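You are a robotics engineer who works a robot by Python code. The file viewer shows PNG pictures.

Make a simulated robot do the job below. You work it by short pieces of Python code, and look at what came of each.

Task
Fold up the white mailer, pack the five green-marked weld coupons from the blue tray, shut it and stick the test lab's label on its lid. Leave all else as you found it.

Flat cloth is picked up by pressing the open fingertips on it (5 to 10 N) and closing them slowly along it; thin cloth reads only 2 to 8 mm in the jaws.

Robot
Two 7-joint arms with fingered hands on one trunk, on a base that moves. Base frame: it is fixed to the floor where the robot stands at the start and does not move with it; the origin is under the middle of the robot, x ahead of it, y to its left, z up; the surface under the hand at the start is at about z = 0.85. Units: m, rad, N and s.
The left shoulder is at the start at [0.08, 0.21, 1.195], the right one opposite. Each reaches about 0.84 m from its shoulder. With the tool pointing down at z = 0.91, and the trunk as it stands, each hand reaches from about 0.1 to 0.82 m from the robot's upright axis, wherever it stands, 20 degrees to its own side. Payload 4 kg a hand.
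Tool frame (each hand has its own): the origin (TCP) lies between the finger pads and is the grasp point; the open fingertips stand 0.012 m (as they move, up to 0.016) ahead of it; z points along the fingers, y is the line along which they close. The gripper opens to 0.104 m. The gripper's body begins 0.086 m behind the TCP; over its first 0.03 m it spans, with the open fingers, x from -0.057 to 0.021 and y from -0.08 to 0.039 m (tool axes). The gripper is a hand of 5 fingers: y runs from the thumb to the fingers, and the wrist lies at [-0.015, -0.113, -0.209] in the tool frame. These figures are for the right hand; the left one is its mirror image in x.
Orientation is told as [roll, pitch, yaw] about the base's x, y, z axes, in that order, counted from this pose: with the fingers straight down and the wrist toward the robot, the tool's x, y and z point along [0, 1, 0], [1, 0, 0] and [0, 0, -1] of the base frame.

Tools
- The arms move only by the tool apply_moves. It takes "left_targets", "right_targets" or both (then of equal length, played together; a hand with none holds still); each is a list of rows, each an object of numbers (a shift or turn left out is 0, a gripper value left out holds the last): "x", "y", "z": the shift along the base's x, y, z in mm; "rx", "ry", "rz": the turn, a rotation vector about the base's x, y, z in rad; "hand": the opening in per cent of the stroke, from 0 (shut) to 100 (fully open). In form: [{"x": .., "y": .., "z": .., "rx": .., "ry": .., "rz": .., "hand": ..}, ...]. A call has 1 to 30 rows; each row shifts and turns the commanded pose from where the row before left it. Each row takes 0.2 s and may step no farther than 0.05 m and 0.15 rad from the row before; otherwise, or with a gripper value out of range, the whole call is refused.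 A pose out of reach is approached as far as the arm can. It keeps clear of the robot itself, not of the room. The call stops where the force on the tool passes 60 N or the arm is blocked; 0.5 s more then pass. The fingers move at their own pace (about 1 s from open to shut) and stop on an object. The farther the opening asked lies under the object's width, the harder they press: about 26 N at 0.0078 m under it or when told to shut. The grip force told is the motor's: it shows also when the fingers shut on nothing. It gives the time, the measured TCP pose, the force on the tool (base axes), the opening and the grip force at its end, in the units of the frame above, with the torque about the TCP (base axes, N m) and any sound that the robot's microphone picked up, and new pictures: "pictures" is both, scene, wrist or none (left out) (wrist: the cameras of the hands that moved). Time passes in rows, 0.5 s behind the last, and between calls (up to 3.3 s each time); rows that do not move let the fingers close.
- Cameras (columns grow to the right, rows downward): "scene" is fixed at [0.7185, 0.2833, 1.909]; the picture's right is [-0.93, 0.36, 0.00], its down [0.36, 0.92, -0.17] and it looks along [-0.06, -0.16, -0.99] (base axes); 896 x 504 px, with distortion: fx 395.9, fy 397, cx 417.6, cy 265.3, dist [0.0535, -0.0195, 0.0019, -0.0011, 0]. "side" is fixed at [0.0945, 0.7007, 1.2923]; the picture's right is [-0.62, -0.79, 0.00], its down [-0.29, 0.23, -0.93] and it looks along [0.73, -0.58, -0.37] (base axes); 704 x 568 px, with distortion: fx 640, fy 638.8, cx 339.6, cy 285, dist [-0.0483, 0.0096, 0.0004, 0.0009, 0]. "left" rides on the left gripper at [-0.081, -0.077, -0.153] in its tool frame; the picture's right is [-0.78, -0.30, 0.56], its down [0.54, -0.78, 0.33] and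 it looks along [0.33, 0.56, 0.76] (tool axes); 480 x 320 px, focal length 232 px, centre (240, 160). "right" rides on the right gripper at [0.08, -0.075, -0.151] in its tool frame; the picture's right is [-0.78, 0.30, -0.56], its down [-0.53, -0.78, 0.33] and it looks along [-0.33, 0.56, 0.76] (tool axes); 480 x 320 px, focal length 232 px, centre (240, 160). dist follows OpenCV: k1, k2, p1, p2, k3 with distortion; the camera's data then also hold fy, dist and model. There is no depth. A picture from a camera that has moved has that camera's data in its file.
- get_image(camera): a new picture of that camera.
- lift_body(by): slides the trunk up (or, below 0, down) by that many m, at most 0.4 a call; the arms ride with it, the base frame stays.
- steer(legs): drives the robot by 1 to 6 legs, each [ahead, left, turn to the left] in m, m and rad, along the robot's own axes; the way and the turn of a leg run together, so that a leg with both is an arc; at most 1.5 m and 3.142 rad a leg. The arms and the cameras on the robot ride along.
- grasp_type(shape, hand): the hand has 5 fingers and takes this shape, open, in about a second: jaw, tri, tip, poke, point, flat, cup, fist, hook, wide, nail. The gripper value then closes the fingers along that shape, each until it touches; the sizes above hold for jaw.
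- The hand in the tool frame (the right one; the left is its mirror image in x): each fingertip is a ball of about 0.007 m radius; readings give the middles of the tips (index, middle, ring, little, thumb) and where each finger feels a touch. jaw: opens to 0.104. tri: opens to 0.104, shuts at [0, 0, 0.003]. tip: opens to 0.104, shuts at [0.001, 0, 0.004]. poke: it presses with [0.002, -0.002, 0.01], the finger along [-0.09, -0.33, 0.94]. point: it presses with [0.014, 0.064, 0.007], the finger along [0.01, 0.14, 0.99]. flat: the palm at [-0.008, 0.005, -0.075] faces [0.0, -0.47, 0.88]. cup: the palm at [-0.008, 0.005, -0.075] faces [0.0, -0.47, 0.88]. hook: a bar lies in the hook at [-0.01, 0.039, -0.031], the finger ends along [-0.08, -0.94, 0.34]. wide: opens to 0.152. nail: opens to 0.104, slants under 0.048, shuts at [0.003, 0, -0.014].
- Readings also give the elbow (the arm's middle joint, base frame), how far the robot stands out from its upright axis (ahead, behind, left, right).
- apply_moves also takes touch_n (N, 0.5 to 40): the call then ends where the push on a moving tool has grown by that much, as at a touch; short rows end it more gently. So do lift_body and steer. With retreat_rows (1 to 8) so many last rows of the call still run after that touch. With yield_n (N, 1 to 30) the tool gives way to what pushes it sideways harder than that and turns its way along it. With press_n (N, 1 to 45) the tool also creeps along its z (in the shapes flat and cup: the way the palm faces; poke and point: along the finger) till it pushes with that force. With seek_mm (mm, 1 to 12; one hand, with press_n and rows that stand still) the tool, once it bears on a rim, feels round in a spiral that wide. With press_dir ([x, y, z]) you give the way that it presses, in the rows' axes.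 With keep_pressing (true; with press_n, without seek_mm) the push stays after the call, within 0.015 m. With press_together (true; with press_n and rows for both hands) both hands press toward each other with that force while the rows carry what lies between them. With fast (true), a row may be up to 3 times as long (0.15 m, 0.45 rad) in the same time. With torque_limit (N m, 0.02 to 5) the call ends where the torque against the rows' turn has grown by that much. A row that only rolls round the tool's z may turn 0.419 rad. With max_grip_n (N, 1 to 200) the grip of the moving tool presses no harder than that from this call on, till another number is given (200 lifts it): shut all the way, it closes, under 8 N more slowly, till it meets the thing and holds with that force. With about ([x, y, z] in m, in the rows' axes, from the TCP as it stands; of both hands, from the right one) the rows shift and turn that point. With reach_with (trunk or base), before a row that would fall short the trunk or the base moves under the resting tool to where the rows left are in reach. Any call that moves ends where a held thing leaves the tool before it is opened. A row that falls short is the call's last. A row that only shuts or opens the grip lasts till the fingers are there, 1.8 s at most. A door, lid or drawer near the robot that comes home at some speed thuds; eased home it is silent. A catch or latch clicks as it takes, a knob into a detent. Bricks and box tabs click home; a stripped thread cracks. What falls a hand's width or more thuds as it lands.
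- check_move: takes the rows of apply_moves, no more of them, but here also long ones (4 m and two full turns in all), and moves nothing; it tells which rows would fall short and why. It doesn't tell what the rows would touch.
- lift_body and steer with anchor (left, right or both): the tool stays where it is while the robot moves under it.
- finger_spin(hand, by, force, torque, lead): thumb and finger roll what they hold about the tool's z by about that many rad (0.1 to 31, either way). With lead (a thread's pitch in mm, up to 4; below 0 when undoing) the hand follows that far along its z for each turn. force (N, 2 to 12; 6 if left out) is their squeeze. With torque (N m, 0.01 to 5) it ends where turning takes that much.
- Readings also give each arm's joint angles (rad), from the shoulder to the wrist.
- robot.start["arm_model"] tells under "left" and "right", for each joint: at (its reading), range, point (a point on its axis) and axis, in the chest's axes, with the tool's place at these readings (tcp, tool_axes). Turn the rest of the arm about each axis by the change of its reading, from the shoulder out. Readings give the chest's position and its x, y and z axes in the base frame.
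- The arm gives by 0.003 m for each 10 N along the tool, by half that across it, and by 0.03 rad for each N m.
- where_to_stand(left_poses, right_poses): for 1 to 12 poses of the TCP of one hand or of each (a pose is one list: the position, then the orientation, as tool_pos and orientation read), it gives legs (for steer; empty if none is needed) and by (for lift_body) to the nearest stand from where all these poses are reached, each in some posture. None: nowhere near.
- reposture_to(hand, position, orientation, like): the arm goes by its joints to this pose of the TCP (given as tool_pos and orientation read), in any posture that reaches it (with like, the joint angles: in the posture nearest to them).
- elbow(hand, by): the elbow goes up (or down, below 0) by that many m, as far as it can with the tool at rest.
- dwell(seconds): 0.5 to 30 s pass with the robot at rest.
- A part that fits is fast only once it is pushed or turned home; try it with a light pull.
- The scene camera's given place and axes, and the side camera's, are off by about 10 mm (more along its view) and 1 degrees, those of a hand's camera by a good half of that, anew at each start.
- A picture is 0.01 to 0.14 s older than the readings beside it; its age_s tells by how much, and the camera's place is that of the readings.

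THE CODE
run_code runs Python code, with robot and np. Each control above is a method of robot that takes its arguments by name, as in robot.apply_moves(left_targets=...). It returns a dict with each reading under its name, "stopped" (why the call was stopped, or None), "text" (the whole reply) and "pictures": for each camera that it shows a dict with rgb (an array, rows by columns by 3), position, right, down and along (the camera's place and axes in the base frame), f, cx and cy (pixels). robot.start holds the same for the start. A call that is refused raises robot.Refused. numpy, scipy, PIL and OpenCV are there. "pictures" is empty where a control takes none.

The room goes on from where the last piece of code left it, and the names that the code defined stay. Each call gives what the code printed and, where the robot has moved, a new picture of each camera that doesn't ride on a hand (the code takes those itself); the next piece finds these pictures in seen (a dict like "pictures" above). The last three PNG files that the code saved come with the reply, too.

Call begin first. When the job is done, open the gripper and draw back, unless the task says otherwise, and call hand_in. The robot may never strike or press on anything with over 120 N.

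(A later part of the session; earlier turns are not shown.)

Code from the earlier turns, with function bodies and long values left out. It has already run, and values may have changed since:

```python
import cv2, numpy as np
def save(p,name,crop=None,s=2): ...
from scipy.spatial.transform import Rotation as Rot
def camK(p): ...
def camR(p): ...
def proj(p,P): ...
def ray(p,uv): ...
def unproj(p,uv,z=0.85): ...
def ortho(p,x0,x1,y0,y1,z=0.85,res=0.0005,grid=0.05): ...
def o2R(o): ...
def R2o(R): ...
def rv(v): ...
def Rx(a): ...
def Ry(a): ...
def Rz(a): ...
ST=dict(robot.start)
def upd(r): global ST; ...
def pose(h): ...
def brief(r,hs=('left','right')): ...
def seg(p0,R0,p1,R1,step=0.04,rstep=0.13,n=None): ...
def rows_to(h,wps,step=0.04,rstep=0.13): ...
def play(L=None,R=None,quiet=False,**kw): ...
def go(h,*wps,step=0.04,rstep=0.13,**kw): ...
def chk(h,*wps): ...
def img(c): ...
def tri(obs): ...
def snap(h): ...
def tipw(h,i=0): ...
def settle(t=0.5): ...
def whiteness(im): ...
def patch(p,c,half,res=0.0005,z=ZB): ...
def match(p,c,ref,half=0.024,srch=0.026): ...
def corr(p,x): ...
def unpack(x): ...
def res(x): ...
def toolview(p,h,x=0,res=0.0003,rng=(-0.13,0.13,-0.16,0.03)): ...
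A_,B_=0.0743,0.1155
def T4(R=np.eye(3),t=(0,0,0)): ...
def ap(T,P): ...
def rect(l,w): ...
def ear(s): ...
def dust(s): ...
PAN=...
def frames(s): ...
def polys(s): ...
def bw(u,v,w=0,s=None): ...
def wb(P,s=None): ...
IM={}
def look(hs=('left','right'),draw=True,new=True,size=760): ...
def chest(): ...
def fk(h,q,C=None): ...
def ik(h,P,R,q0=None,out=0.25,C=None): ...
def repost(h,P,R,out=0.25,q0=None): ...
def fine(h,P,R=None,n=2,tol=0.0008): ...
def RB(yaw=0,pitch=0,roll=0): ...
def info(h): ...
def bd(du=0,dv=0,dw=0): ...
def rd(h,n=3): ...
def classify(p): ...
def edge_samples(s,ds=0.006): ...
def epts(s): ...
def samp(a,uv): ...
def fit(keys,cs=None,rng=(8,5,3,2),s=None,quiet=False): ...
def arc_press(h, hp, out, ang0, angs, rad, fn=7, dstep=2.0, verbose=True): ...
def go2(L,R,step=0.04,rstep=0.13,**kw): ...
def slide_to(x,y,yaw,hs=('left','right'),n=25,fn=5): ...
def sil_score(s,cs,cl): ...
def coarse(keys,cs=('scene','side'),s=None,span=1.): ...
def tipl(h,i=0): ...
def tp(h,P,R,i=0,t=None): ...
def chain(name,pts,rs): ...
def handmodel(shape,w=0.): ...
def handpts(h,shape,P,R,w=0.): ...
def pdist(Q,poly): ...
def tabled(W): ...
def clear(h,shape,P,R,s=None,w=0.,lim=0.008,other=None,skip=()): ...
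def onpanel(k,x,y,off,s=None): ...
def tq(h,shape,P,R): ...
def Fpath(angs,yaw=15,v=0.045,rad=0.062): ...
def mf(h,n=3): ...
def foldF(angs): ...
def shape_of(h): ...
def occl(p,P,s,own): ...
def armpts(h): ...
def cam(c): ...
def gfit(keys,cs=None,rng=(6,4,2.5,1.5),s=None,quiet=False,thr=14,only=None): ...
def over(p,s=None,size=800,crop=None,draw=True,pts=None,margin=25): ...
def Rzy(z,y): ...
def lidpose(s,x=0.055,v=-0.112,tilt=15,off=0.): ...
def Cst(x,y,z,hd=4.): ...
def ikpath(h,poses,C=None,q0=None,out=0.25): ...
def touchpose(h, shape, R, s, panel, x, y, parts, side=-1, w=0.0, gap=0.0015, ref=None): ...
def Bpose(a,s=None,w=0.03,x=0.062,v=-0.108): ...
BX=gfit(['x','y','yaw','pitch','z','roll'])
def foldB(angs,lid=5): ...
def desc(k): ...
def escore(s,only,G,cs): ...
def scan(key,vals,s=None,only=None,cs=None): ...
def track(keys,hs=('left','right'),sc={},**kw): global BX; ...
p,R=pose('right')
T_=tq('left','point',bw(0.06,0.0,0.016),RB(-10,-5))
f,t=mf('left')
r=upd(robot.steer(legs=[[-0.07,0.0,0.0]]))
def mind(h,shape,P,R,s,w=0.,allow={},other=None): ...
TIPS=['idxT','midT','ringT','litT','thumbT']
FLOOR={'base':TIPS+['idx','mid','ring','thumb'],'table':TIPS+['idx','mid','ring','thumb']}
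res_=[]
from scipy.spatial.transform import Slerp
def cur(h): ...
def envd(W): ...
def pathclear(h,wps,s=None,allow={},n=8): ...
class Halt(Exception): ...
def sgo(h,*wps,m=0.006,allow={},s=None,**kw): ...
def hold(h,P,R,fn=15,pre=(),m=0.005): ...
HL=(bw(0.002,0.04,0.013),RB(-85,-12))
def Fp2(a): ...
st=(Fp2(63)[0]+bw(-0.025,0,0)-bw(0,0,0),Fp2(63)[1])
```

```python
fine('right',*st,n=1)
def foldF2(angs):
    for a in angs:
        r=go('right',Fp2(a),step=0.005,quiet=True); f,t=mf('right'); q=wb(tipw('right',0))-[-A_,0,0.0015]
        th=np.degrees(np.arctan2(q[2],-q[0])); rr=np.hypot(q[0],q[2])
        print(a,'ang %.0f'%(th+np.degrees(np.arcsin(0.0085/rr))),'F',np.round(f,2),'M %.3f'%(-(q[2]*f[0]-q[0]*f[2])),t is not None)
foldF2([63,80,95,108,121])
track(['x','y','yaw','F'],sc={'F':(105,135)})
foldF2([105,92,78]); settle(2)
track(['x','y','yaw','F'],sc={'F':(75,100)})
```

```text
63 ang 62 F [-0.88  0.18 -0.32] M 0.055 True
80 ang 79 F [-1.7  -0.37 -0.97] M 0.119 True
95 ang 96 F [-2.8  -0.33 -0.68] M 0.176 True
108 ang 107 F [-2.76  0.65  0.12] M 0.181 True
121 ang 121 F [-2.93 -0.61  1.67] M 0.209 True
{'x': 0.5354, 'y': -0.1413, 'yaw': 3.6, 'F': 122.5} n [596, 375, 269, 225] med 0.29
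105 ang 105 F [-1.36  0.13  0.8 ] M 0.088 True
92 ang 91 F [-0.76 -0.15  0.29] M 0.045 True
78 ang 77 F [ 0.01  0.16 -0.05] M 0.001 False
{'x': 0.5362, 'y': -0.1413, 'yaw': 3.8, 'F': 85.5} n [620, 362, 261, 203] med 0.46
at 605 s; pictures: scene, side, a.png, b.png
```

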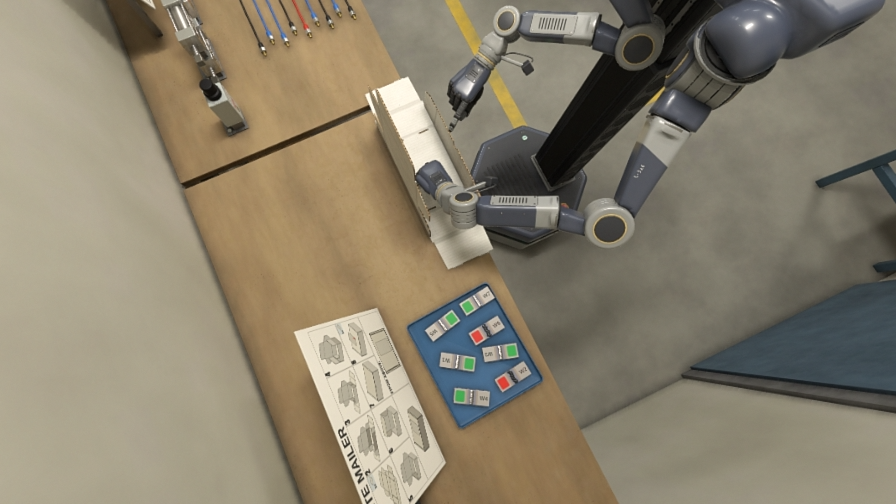

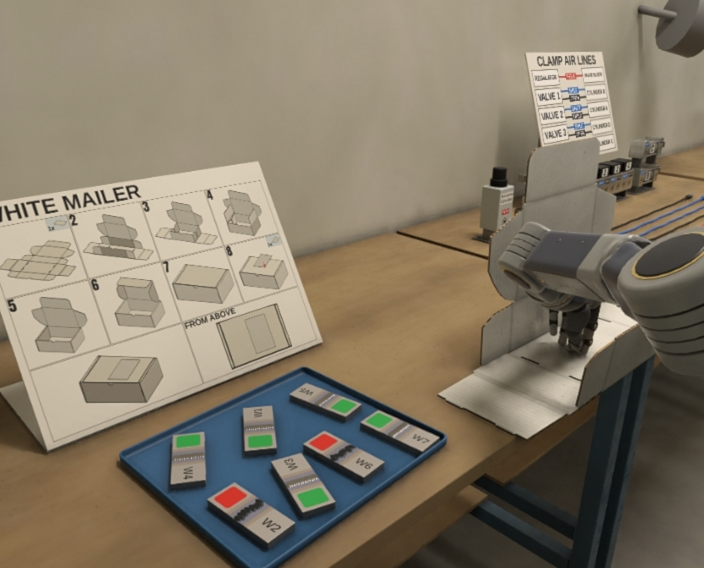

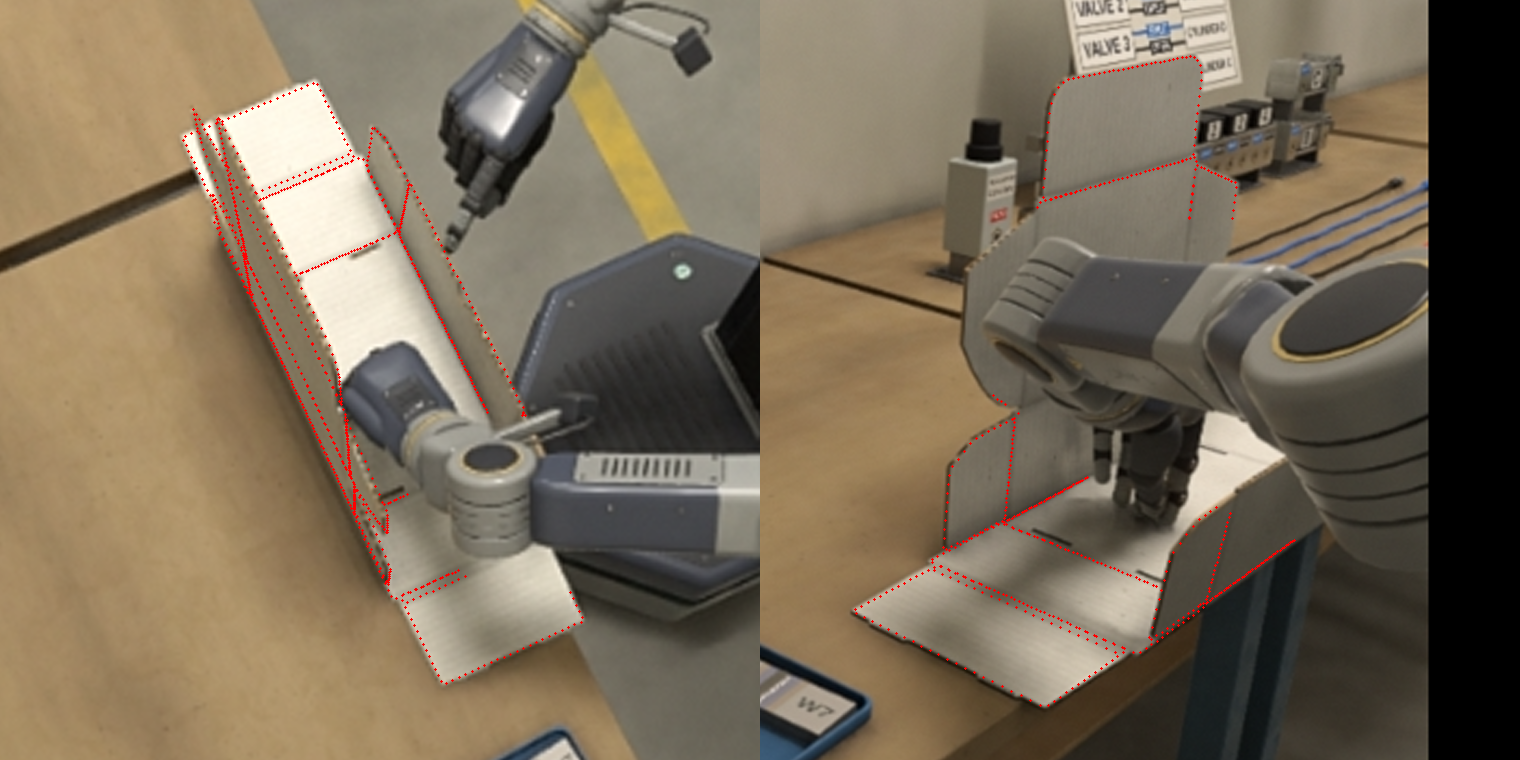

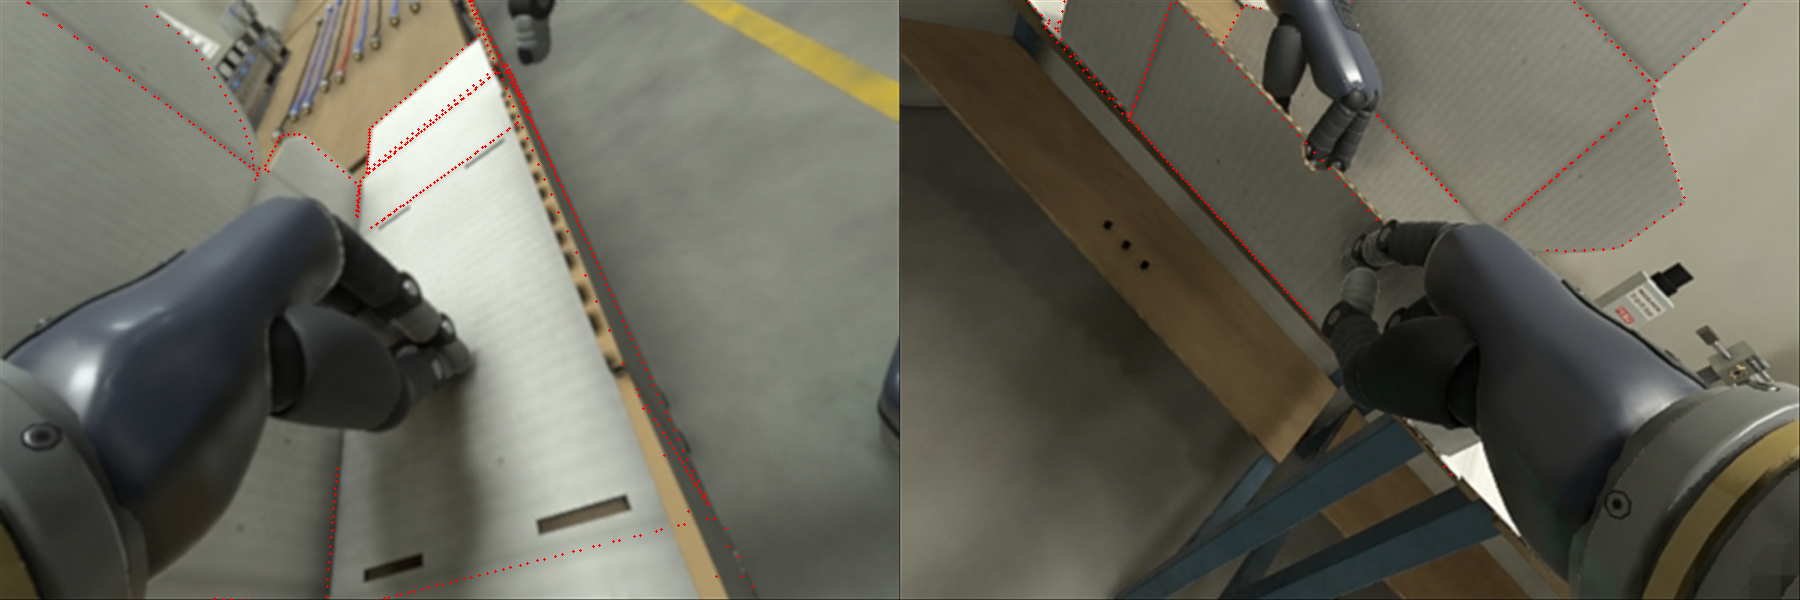

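```python
print(clear('left','jaw',*pose('left'),s=dict(BX,F=128),lim=0.015))
foldF2([95,112,122,127])
foldF2([105,92,80]); settle(2)
track(['x','y','yaw','F','B'],sc={'F':(75,100)})
for c in IM: print(c,round(gfit(['F'],cs=[c],quiet=True,rng=(3,2))['F'],1))
```

```text
base:thumbT+1,midT+1,idxT+1 F:thumb+4,idx+10 table:thumbT+3,midT+3,idxT+3
95 ang 95 F [-1.3  -0.01 -0.43] M 0.085 True
112 ang 113 F [-1.87 -0.18  1.01] M 0.128 True
122 ang 122 F [-3.02  1.25  0.94] M 0.195 True
127 ang 126 F [-2.64  0.6   1.79] M 0.192 True
105 ang 104 F [-1.02 -0.8   0.76] M 0.069 True
92 ang 92 F [ 0.24 -0.16  0.06] M -0.015 False
80 ang 81 F [-0.05 -0.04  0.53] M -0.006 False
{'x': 0.535, 'y': -0.1412, 'yaw': 3.5, 'F': 97.2, 'B': 89.1} n [622, 365, 212, 187] med 0.41
scene 97.0
side 97.0
left 97.2
right 103.6
at 620 s; pictures: scene, side, a.png, b.png
```

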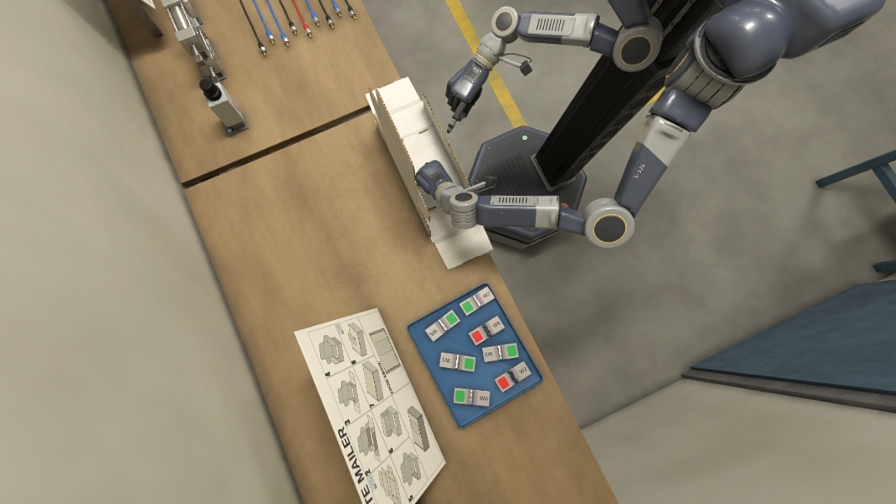

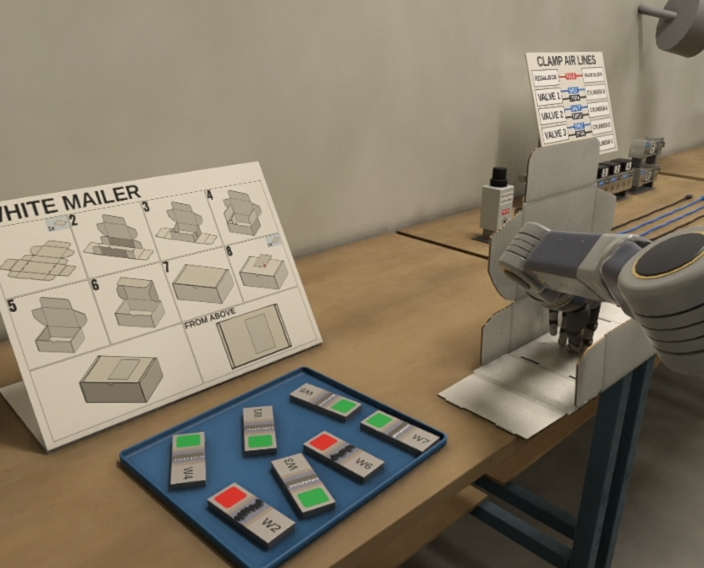

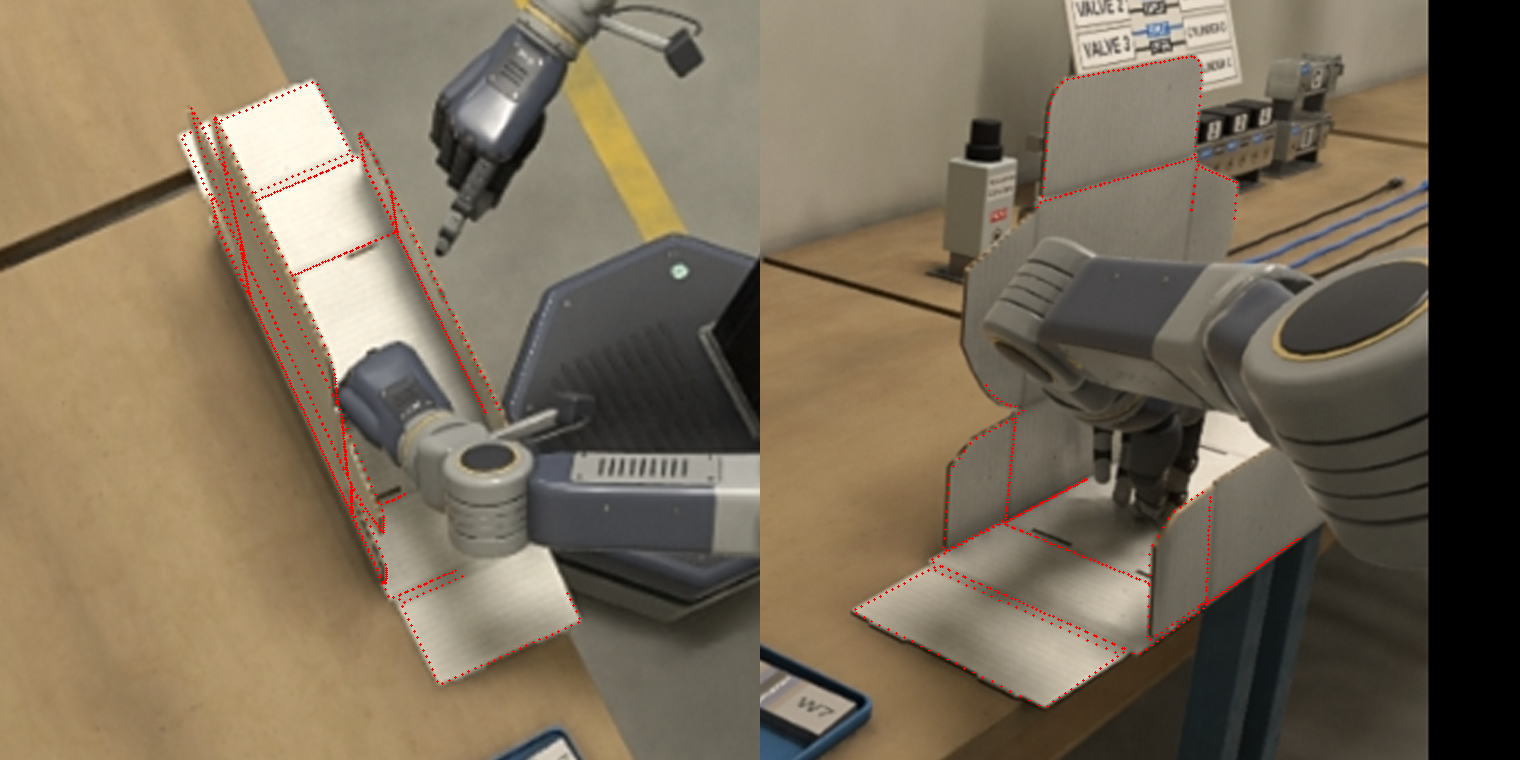

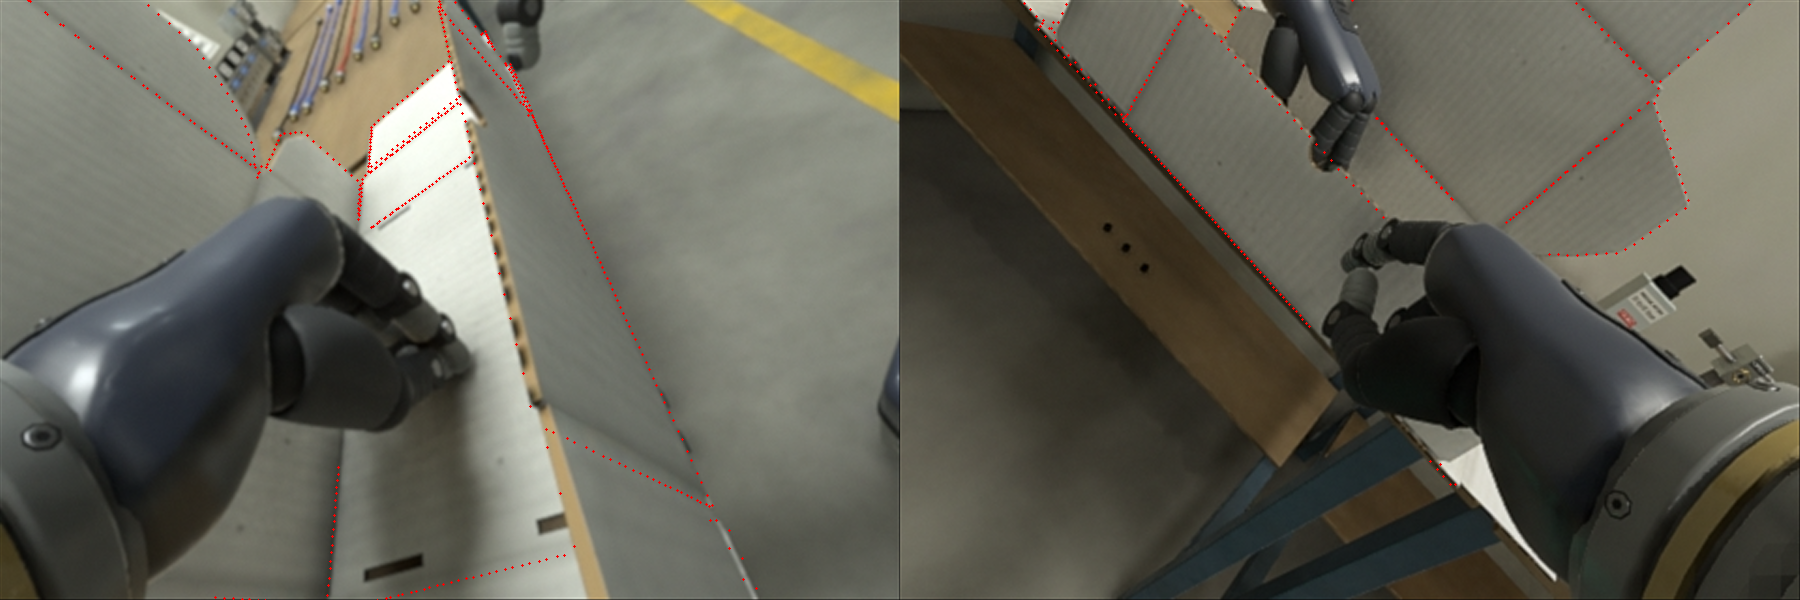

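```python
EARY={'eFL':1,'eFR':-1,'eBL':-1,'eBR':1}
def earpose(k,e,s=None,x=0.056,hgt=0.026):
    s=dict(s or BX,**{k:e}); 
    if k[1]=='F': s['F']=min(s['F'],np.interp(e,[0,20],[s['F'],92]))
    h='right' if k[2]=='R' else 'left'; sg=1 if h=='right' else -1
    if k[1]=='F': yaw=np.interp(e,[0,60,130],[20,35,65]); pt=-12
    else: yaw=np.interp(e,[0,45,90,130],[88,80,65,55]); pt=-15
    return tq(h,'point',onpanel(k,x,EARY[k]*hgt,-0.0085,s),RB(sg*yaw,pt)),s
for k in ('eFR','eBR'):
    s0=dict(BX,eFR=90.,F=92.) if k=='eBR' else BX
    for e in (-15,0,20,45,70,90,110,125):
        P,s=earpose(k,e,s0); s[k]=max(e,0); q,er,el=ik('right',*P,q0=np.array([0.6,0.6,-0.8,1.3,1,-1.0,0]))
        print(k,e,clear('right','point',*P,s=s,other=cur('left'),lim=0.012),'| L',clear('left','jaw',*pose('left'),s=s,lim=0.015,skip=('base',))[:30],np.round(q,2),round(er,1))
```

```text
eFR -15  | L table:thumbT+3,midT+3,idxT+3 [ 0.7  -0.46 -0.21  2.04  0.61 -1.07 -1.04] 0.0
eFR 0 eFR:idxT+1,idx+9 | L table:thumbT+3,midT+3,idxT+3 [ 0.64 -0.4  -0.19  2.    0.61 -1.06 -0.98] 0.0
eFR 20 eFR:idxT+0,idx+8 | L table:thumbT+3,midT+3,idxT+3 [ 0.65 -0.28 -0.2   1.93  0.65 -1.14 -1.02] 0.0
eFR 45 eFR:idxT+1,idx+8 | L table:thumbT+3,midT+3,idxT+3 [ 0.54 -0.14 -0.15  1.82  0.69 -1.19 -1.03] 0.0
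eFR 70 eFR:idxT+1,idx+7 | L table:thumbT+3,midT+3,idxT+3 [-0.23 -0.01  0.56  1.72  0.74 -1.26 -1.08] 0.0
eFR 90 eFR:idxT+1,idx+6 | L table:thumbT+3,midT+3,idxT+3 [ 1.43  0.27 -1.35  1.62  0.96 -1.16 -1.  ] 0.0
eFR 110 eFR:idxT+1,idx+5 | L table:thumbT+3,midT+3,idxT+3 [ 1.27  0.46 -1.38  1.52  1.16 -1.1  -1.03] 0.0
eFR 125 eFR:idxT+1,idx+4 | L table:thumbT+3,midT+3,idxT+3 [ 1.15  0.48 -1.29  1.47  1.21 -1.15 -1.11] 0.0
eBR -15  | L table:thumbT+3,midT+3,idxT+3 [ 0.34  1.15 -0.91  0.03  1.77 -1.45 -2.05] 18.9
eBR 0 eBR:idx-0,idxT+1 | L table:thumbT+3,midT+3,idxT+3 [ 0.35  1.14 -0.9   0.03  1.75 -1.48 -2.06] 11.6
eBR 20 eBR:idxT+1,idx+3 | L table:thumbT+3,midT+3,idxT+3 [ 0.49  1.04 -0.94  0.28  1.74 -1.46 -1.93] 0.0
eBR 45 eBR:idxT+0,idx+5 | L table:thumbT+3,midT+3,idxT+3 [ 0.71  0.91 -1.08  0.69  1.74 -1.35 -1.71] 0.0
eBR 70 eBR:idxT+1,idx+7 | L table:thumbT+3,midT+3,idxT+3 [ 0.92  0.8  -1.25  1.02  1.69 -1.18 -1.48] 0.0
eBR 90 eBR:idxT+1,idx+8 | L table:thumbT+3,midT+3,idxT+3 [ 1.03  0.7  -1.3   1.21  1.55 -1.08 -1.3 ] 0.0
eBR 110 eFR:idx+5,idxT+9 eBR:idxT+1,idx+9 | L table:thumbT+3,midT+3,idxT+3 [ 1.07  0.63 -1.34  1.32  1.43 -0.99 -1.15] 0.0
eBR 125 eFR:thumbT-3,idx+6 eBR:idxT+1,idx+9 | L table:thumbT+3,midT+3,idxT+3 [ 1.08  0.59 -1.35  1.37  1.32 -0.94 -1.04] 0.0
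at 620 s; pictures: none, as the robot has not moved
```

```python
def foldear(k,angs,log=True,hgt=0.026):
    h='right' if k[2]=='R' else 'left'
    for e in angs:
        P,s=earpose(k,e,hgt=hgt); r=go(h,P,step=0.005,rstep=0.05,quiet=True)
        if r['stopped']: raise Halt()
        if log:
            f,t=mf(h); print(e,np.round(f,2),t is not None,np.round(np.linalg.norm(pose(h)[0]-P[0]),4))
P,s=earpose('eFR',-18); st=(P[0]+bw(-0.01,0,0)-bw(0,0,0),P[1])
sgo('right',(pose('right')[0]+bw(-0.02,-0.02,0)-bw(0,0,0),),st); fine('right',*st,n=1)
print(chk('right',*[earpose('eFR',e)[0] for e in (0,30,60,90,120)])[:200])
foldear('eFR',[0,20,40,60,80,100,120])
track(['x','y','yaw','F','eFR'],F=92.,sc={'eFR':(100,135)})
foldear('eFR',[100,85,65],log=False); settle(2)
track(['x','y','yaw','F','eFR'],sc={'eFR':(70,110)})
```

```text
right ok (0.0172, 'F:idxT', 0, 0.12) elbow [ 0.07 -0.19  1.06] [1.445, -0.672, -0.539, 2.082, 0.524, -1.332, -1.461]
every row is in reach
right fingertips at the last pose, as now bent (base frame): [[0.521, -0.234, 0.875], [0.508, -0.316, 0.917], [0.519, -0.326, 0.921], [0.53, -0.332, 0.925], [0.502, -0.265, 0.895
0 [-0.43  0.04  0.24] False 0.0008
20 [-3.37  0.03  0.42] True 0.0026
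40 [-1.9  -0.83 -0.31] True 0.0022
60 [-0.43 -0.76 -0.24] True 0.0023
80 [-0.33 -0.98 -0.15] True 0.0027
100 [-0.37 -1.21 -0.2 ] True 0.0022
120 [ 0.38 -0.94 -0.07] True 0.0029
{'x': 0.5368, 'y': -0.1413, 'yaw': 4.3, 'F': 92.2, 'eFR': 123.0} n [595, 370, 225, 213] med 0.43
{'x': 0.5371, 'y': -0.1416, 'yaw': 4.3, 'F': 92.0, 'eFR': 85.2} n [629, 374, 232, 269] med 0.37
at 645 s; pictures: scene, side, a.png, b.png
```

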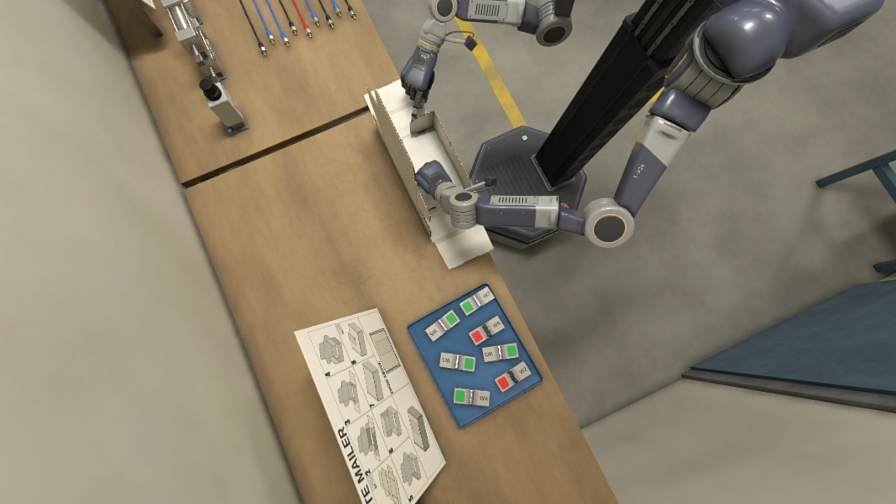

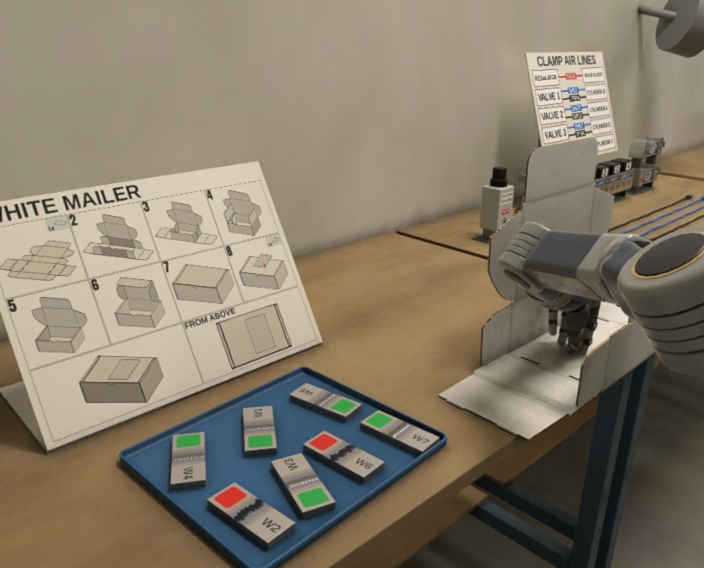

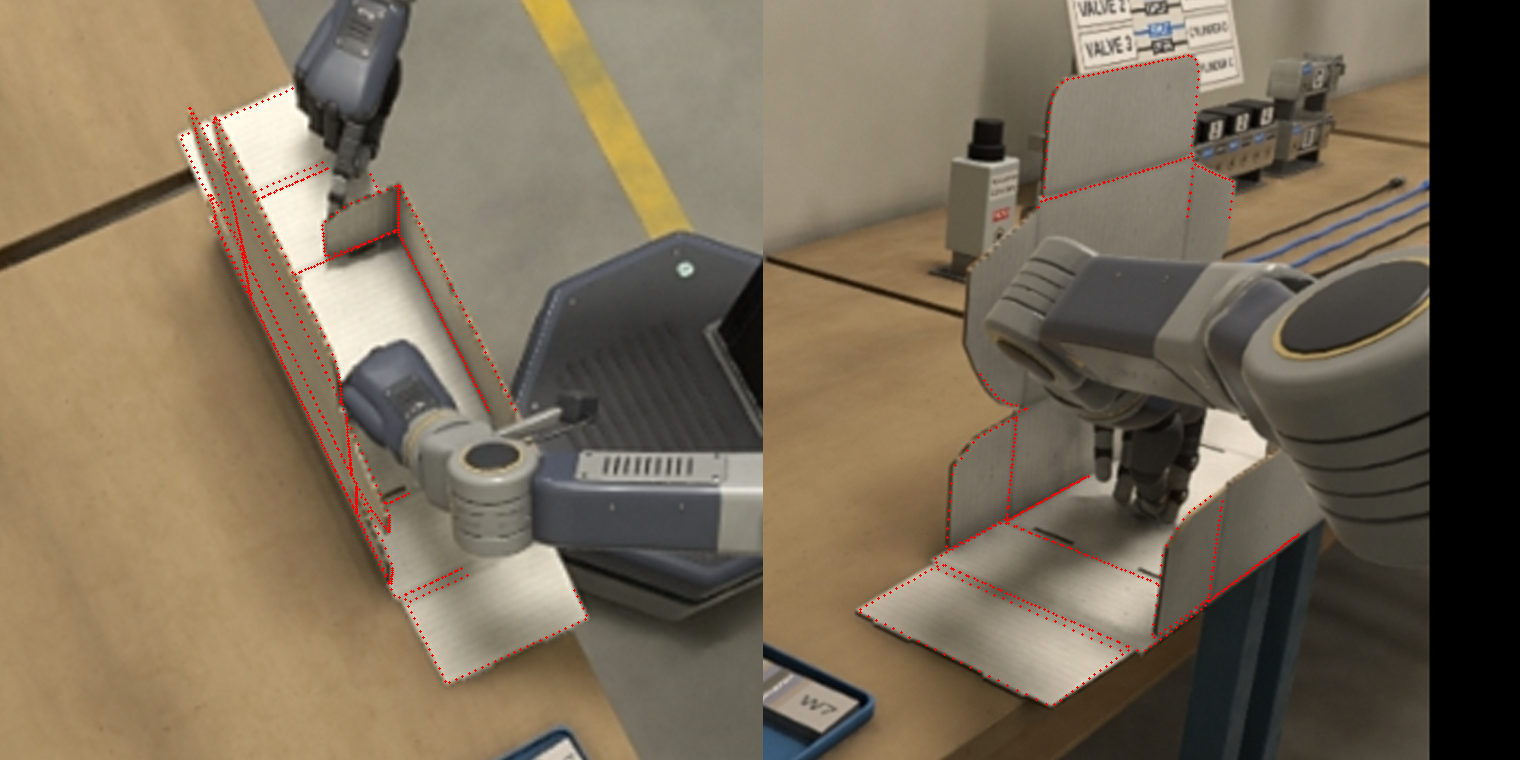

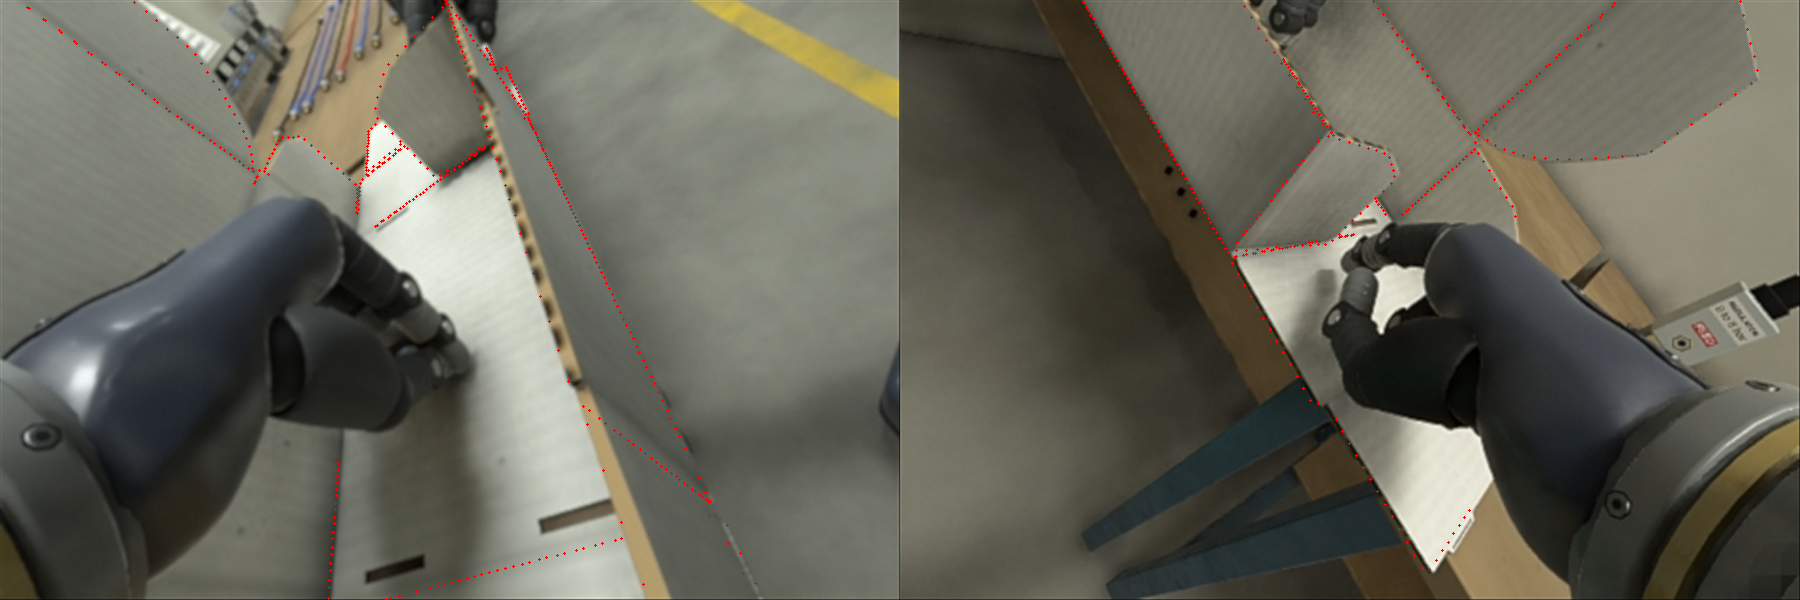

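```python
foldear('eFR',[85,105,121],log=False); foldear('eFR',[100,85,65],log=False); settle(1)
track(['x','y','yaw','F','eFR'],sc={'eFR':(70,110)})
p,R=pose('right'); sgo('right',(p+bw(0,-0.08,0.03)-bw(0,0,0),),(p+bw(0.03,-0.17,0.06)-bw(0,0,0),RB(70,-15)))
play(L=[{'z':3}]*5,quiet=True)
r=upd(robot.steer(legs=[[0.05,0,0]],anchor='left')); brief(r); print(r['robot x, y, heading'],r['left_joint angles'],r['right_joint angles'])
settle(); track(['x','y','yaw','F','eFR','B'])
```

```text
{'x': 0.5367, 'y': -0.1415, 'yaw': 4.2, 'F': 91.7, 'eFR': 87.3} n [625, 364, 219, 272] med 0.48
right ok (0.0195, 'R:idxT', 0, 0.12) elbow [ 0.21 -0.58  1.07] [1.164, 0.843, -0.939, 1.012, 1.559, -1.634, -1.599]
t=658.7 stop=None
 l p=[0.5352, -0.1015, 0.8671] o=[-0.2, -11.9, -81.0] F=[0.0, -0.2, 0.5] w=0.0002 g=25.9
 r p=[0.5748, -0.5036, 0.9215] o=[-0.2, -15.2, 74.0] F=[0.7, 0.0, 0.6] w=0.096 g=0.1
[0.0774, -0.1705, 0.064] [0.777, 0.92, -1.662, 1.346, 1.74, -0.873, -1.19] [1.171, 0.838, -0.941, 1.023, 1.557, -1.632, -1.595]
{'x': 0.5373, 'y': -0.1408, 'yaw': 4.3, 'F': 90.4, 'eFR': 86.5, 'B': 89.3} n [638, 340, 224, 419] med 0.29
at 659 s; pictures: scene, side, a.png, b.png
```

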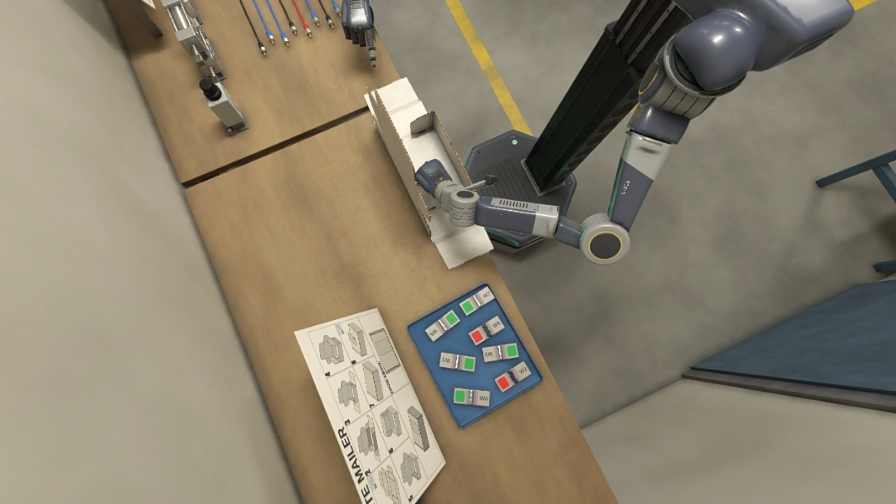

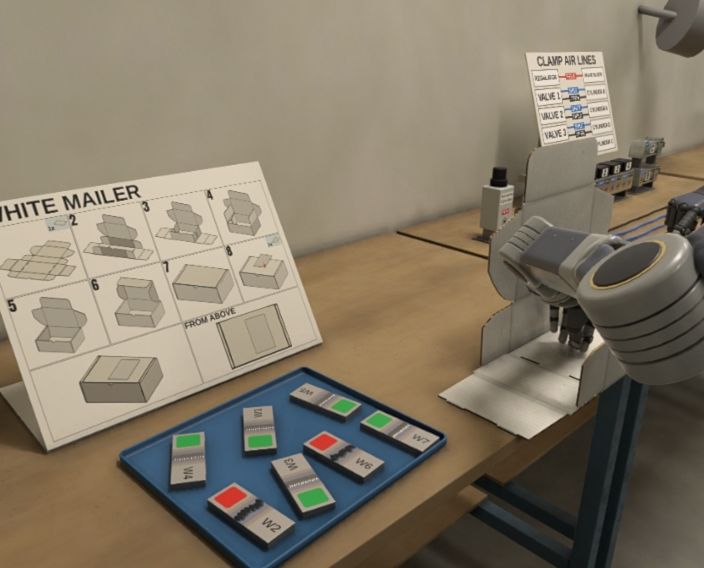

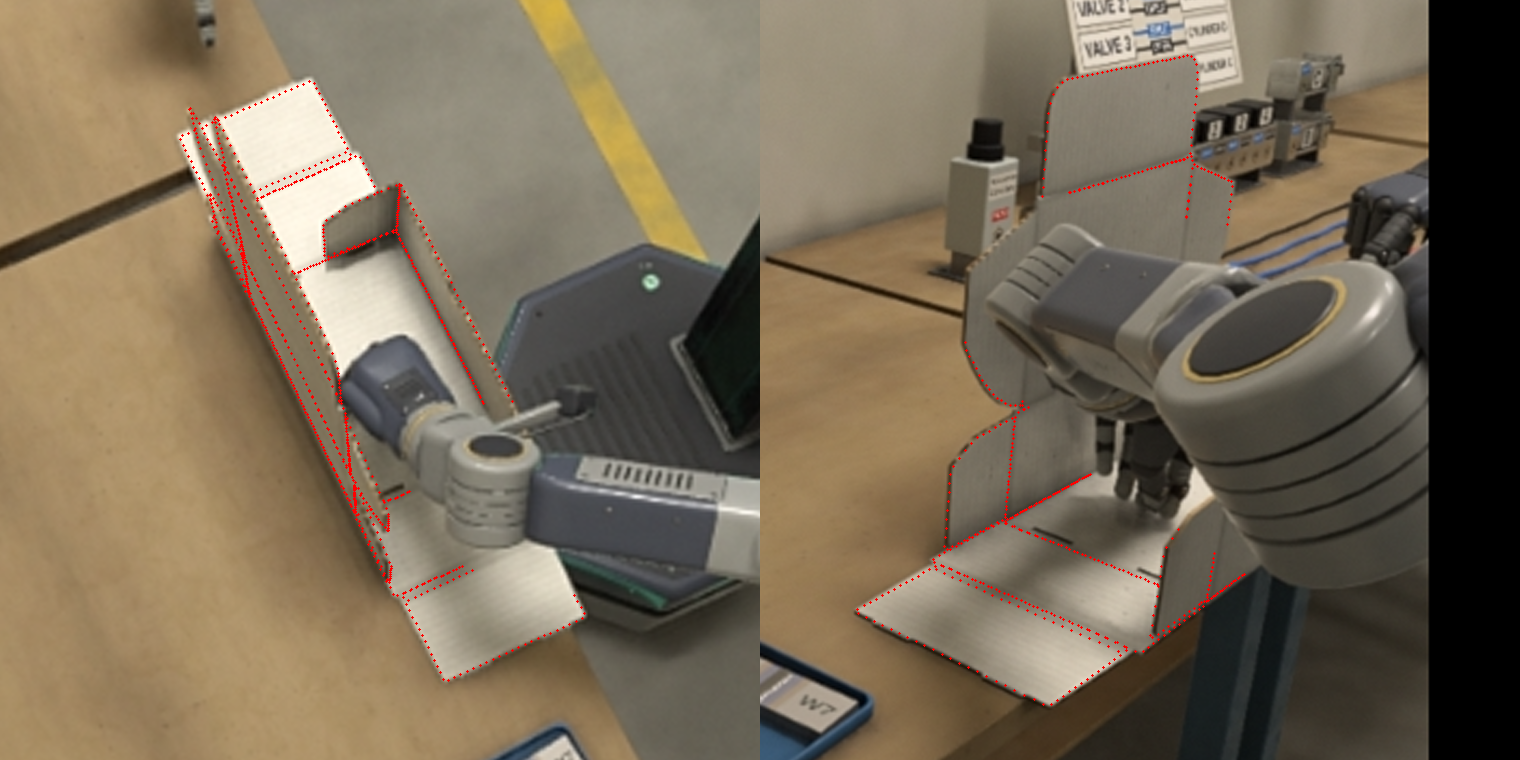

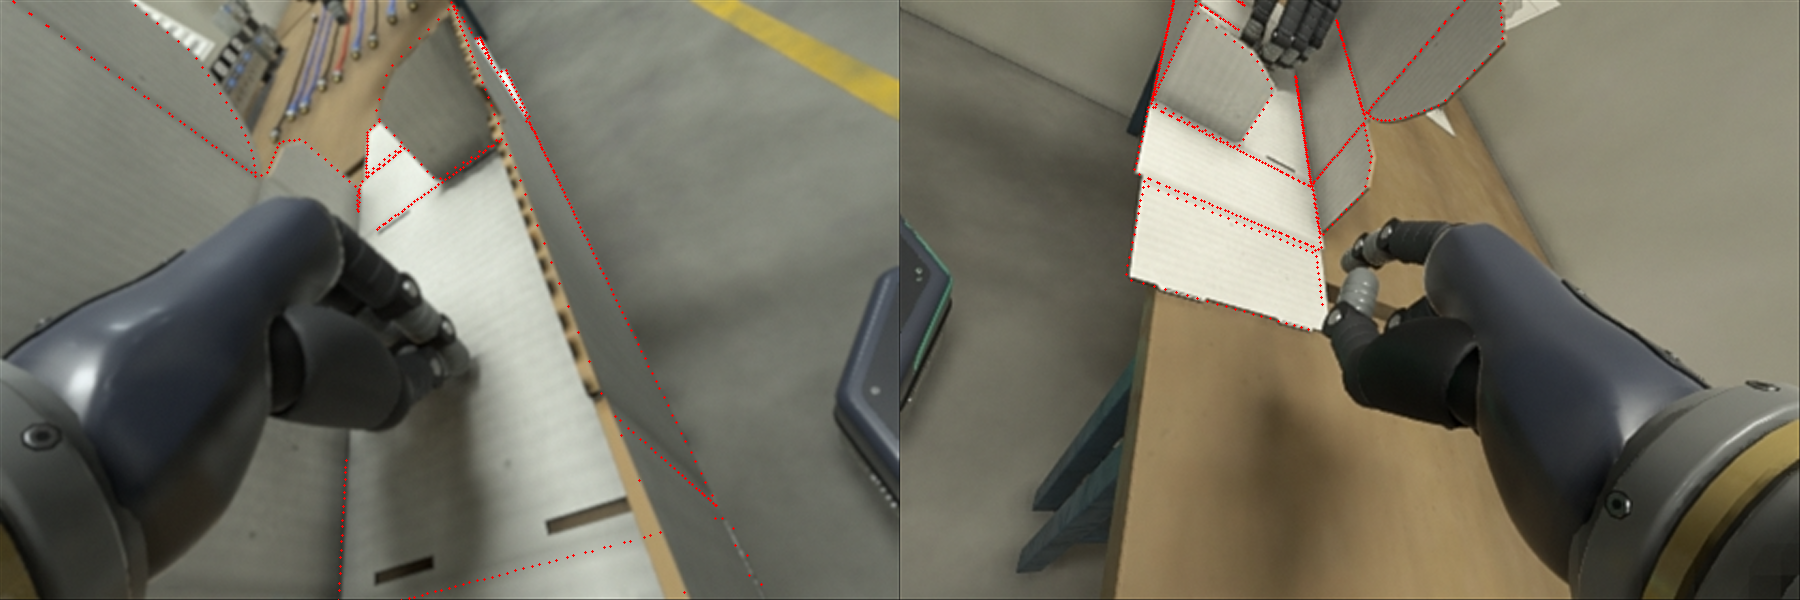

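```python
def rehold(h,fn=18):
    upd(robot.apply_moves(**{h+'_targets':[{'z':-1.5}]*16},touch_n=3))
    play(**{h[0].upper():[{'z':0.}]*8},press_n=fn,press_dir=[0,0,-1],keep_pressing=True,quiet=True); info(h)
rehold('left')
def earpose(k,e,s=None,x=0.056,hgt=0.026):
    s=dict(s or BX,**{k:e}); 
    if k[1]=='F': s['F']=min(s['F'],np.interp(e,[0,20],[s['F'],92]))
    h='right' if k[2]=='R' else 'left'; sg=1 if h=='right' else -1
    if k[1]=='F': yaw=np.interp(e,[0,60,130],[20,35,65]); pt=-12
    else: yaw=np.interp(e,[0,45,90,130],[92,85,78,78]); pt=-15
    return tq(h,'point',onpanel(k,x,EARY[k]*hgt,-0.0085,s),RB(sg*yaw,pt)),s
for e in (-15,0,20,45,70,90,110,125):
    P,s=earpose('eBR',e); s['eBR']=max(e,0); print(e,clear('right','point',*P,s=s,other=cur('left'),lim=0.012))
st=earpose('eBR',-15)[0]; pre=(st[0]+bw(0,-0.05,0.01)-bw(0,0,0),st[1])
sgo('right',pre,st); fine('right',*st,n=1)
t=chk('right',*[earpose('eBR',e)[0] for e in (0,30,60,90,120)]); print(t[:200]); assert t.startswith('every')
foldear('eBR',[0,20,40,60,80,100,122])
track(['x','y','yaw','B','eBR'],sc={'eBR':(100,135)})
foldear('eBR',[100,85,65],log=False); settle(2)
track(['x','y','yaw','B','lid','eBR'],sc={'eBR':(70,110)})
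```

```text
left tcp(box) [0.0003 0.0381 0.0133] tips [[-0.0056, 0.0362, 0.0107], [0.0125, 0.0347, 0.0115], [0.0028, 0.0351, 0.0147]] F [-2.0, 2.6, 17.7]
-15 
0 eBR:idxT+1,idx+1
20 eBR:idxT+1,idx+3
45 eBR:idxT+1,idx+6
70 eBR:idxT+1,idx+8
90 eBR:idxT+1,idx+9
110 eFR:idx+11 eBR:idxT+1,idx+9
125 eFR:thumbT+10 eBR:idxT+1,idx+8 dR:palm+8,lit+10
NOT MOVED (0.0142, 'eBR:idxT', 1, 0.88) right hand would fall short: row 1, 2 (row 1: joint 4 at its end (1 is at the shoulder); short by 0.013 m and 0.035 rad; another posture of the arm reaches the last pose; with reach_with the robot looks for a place from which the rows are in reach)
right fingertips at the last pose, as now bent (base frame): [[0.646, -0.299, 0.8
Traceback (most recent call last):
  File "code59", line 16, in <module>
    sgo('right',pre,st); fine('right',*st,n=1)
    ~~~^^^^^^^^^^^^^^^^
  File "code53", line 26, in sgo
    if wc[0]<m or not t.startswith('every'): print('NOT MOVED',wc,t[:330]); raise Halt()
                                                                            ^^^^^^^^^^^^
Halt
at 663 s; pictures: scene, side
```

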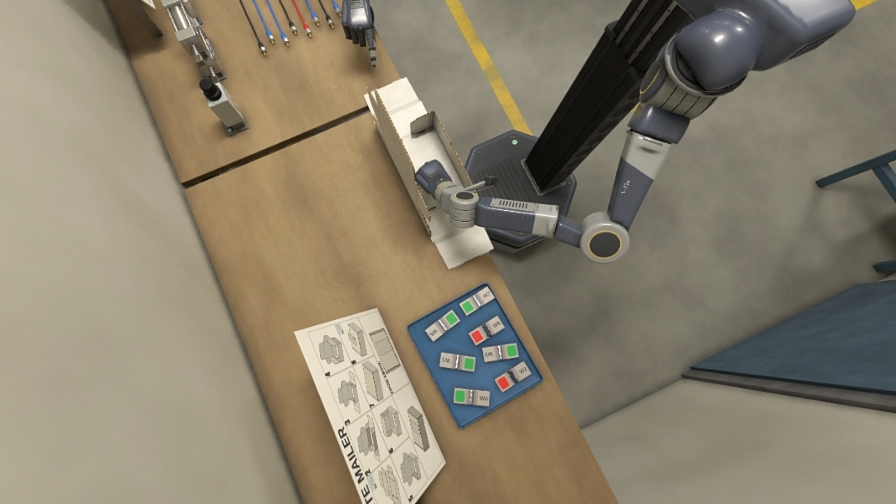

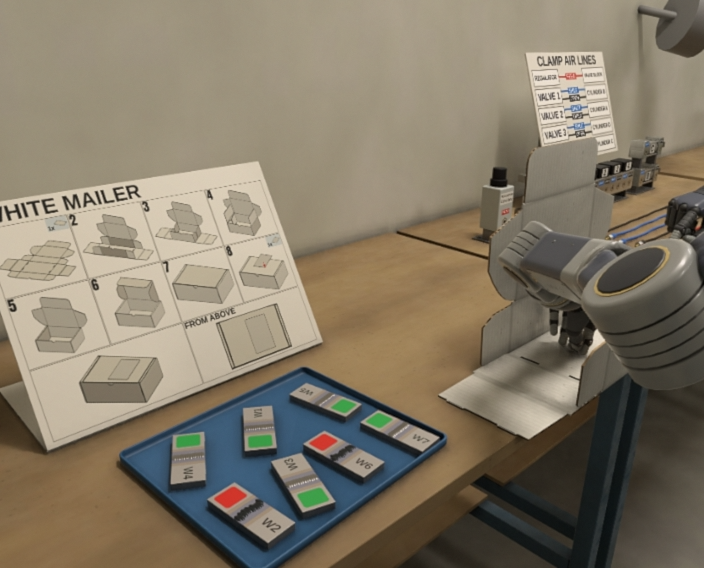

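```python
play(L=[{'z':3}]*5,quiet=True)
r=upd(robot.lift_body(by=-0.06,anchor='both')); brief(r); print(r['left_elbow'],r['right_elbow'])
settle(); rehold('left')
st=earpose('eBR',-12)[0]; pre=(st[0]+bw(0,-0.04,0.01)-bw(0,0,0),st[1])
sgo('right',pre,st); fine('right',*st,n=1)
t=chk('right',*[earpose('eBR',e)[0] for e in (0,30,60,90,120)]); print(t[:200]); assert t.startswith('every')
foldear('eBR',[0,20,40,60,80,100,122])
track(['x','y','yaw','B','eBR'],sc={'eBR':(100,135)})
foldear('eBR',[100,85,65],log=False); settle(2)
track(['x','y','yaw','B','lid','eBR'],sc={'eBR':(70,110)})
```

```text
t=665.6 stop=None
 l p=[0.5358, -0.1017, 0.8697] o=[-0.1, -11.8, -81.1] F=[0.8, 0.1, 0.0] w=0.0002 g=26.5
 r p=[0.5727, -0.5043, 0.9209] o=[-0.2, -15.2, 74.0] F=[-0.1, -0.2, -0.1] w=0.096 g=0.0
[0.2954, 0.2517, 1.0698] [0.2559, -0.5902, 1.0248]
left tcp(box) [0.0001 0.039  0.0139] tips [[-0.0059, 0.037, 0.0112], [0.0122, 0.0355, 0.0121], [0.0026, 0.0359, 0.0153]] F [0.8, 0.6, 18.1]
right ok (0.0114, 'eBR:idxT', 1, 0.62) elbow [ 0.4  -0.5   1.07] [0.522, 1.089, -0.869, 0.471, 1.639, -1.632, -1.819]
every row is in reach
right fingertips at the last pose, as now bent (base frame): [[0.564, -0.23, 0.874], [0.576, -0.314, 0.912], [0.591, -0.321, 0.916], [0.602, -0.323, 0.92], [0.556, -0.267, 0.892]
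0 [0.2  0.23 0.61] False 0.0037
20 [ 1.08 -0.31 -0.45] True 0.0018
40 [ 1.03 -0.37  0.26] True 0.0012
60 [ 0.72 -0.42  0.36] True 0.0029
80 [ 0.2  -0.83 -0.13] True 0.0019
100 [ 0.31 -0.77 -0.41] True 0.0009
122 [-0.52 -0.69  0.32] True 0.0025
{'x': 0.5378, 'y': -0.1405, 'yaw': 4.1, 'B': 88.9, 'eBR': 122.0} n [663, 264, 204, 272] med 0.48
{'x': 0.5371, 'y': -0.1405, 'yaw': 4.2, 'B': 84.7, 'lid': 4.2, 'eBR': 88.0} n [734, 271, 211, 277] med 0.39
at 697 s; pictures: scene, side, a.png, b.png
```

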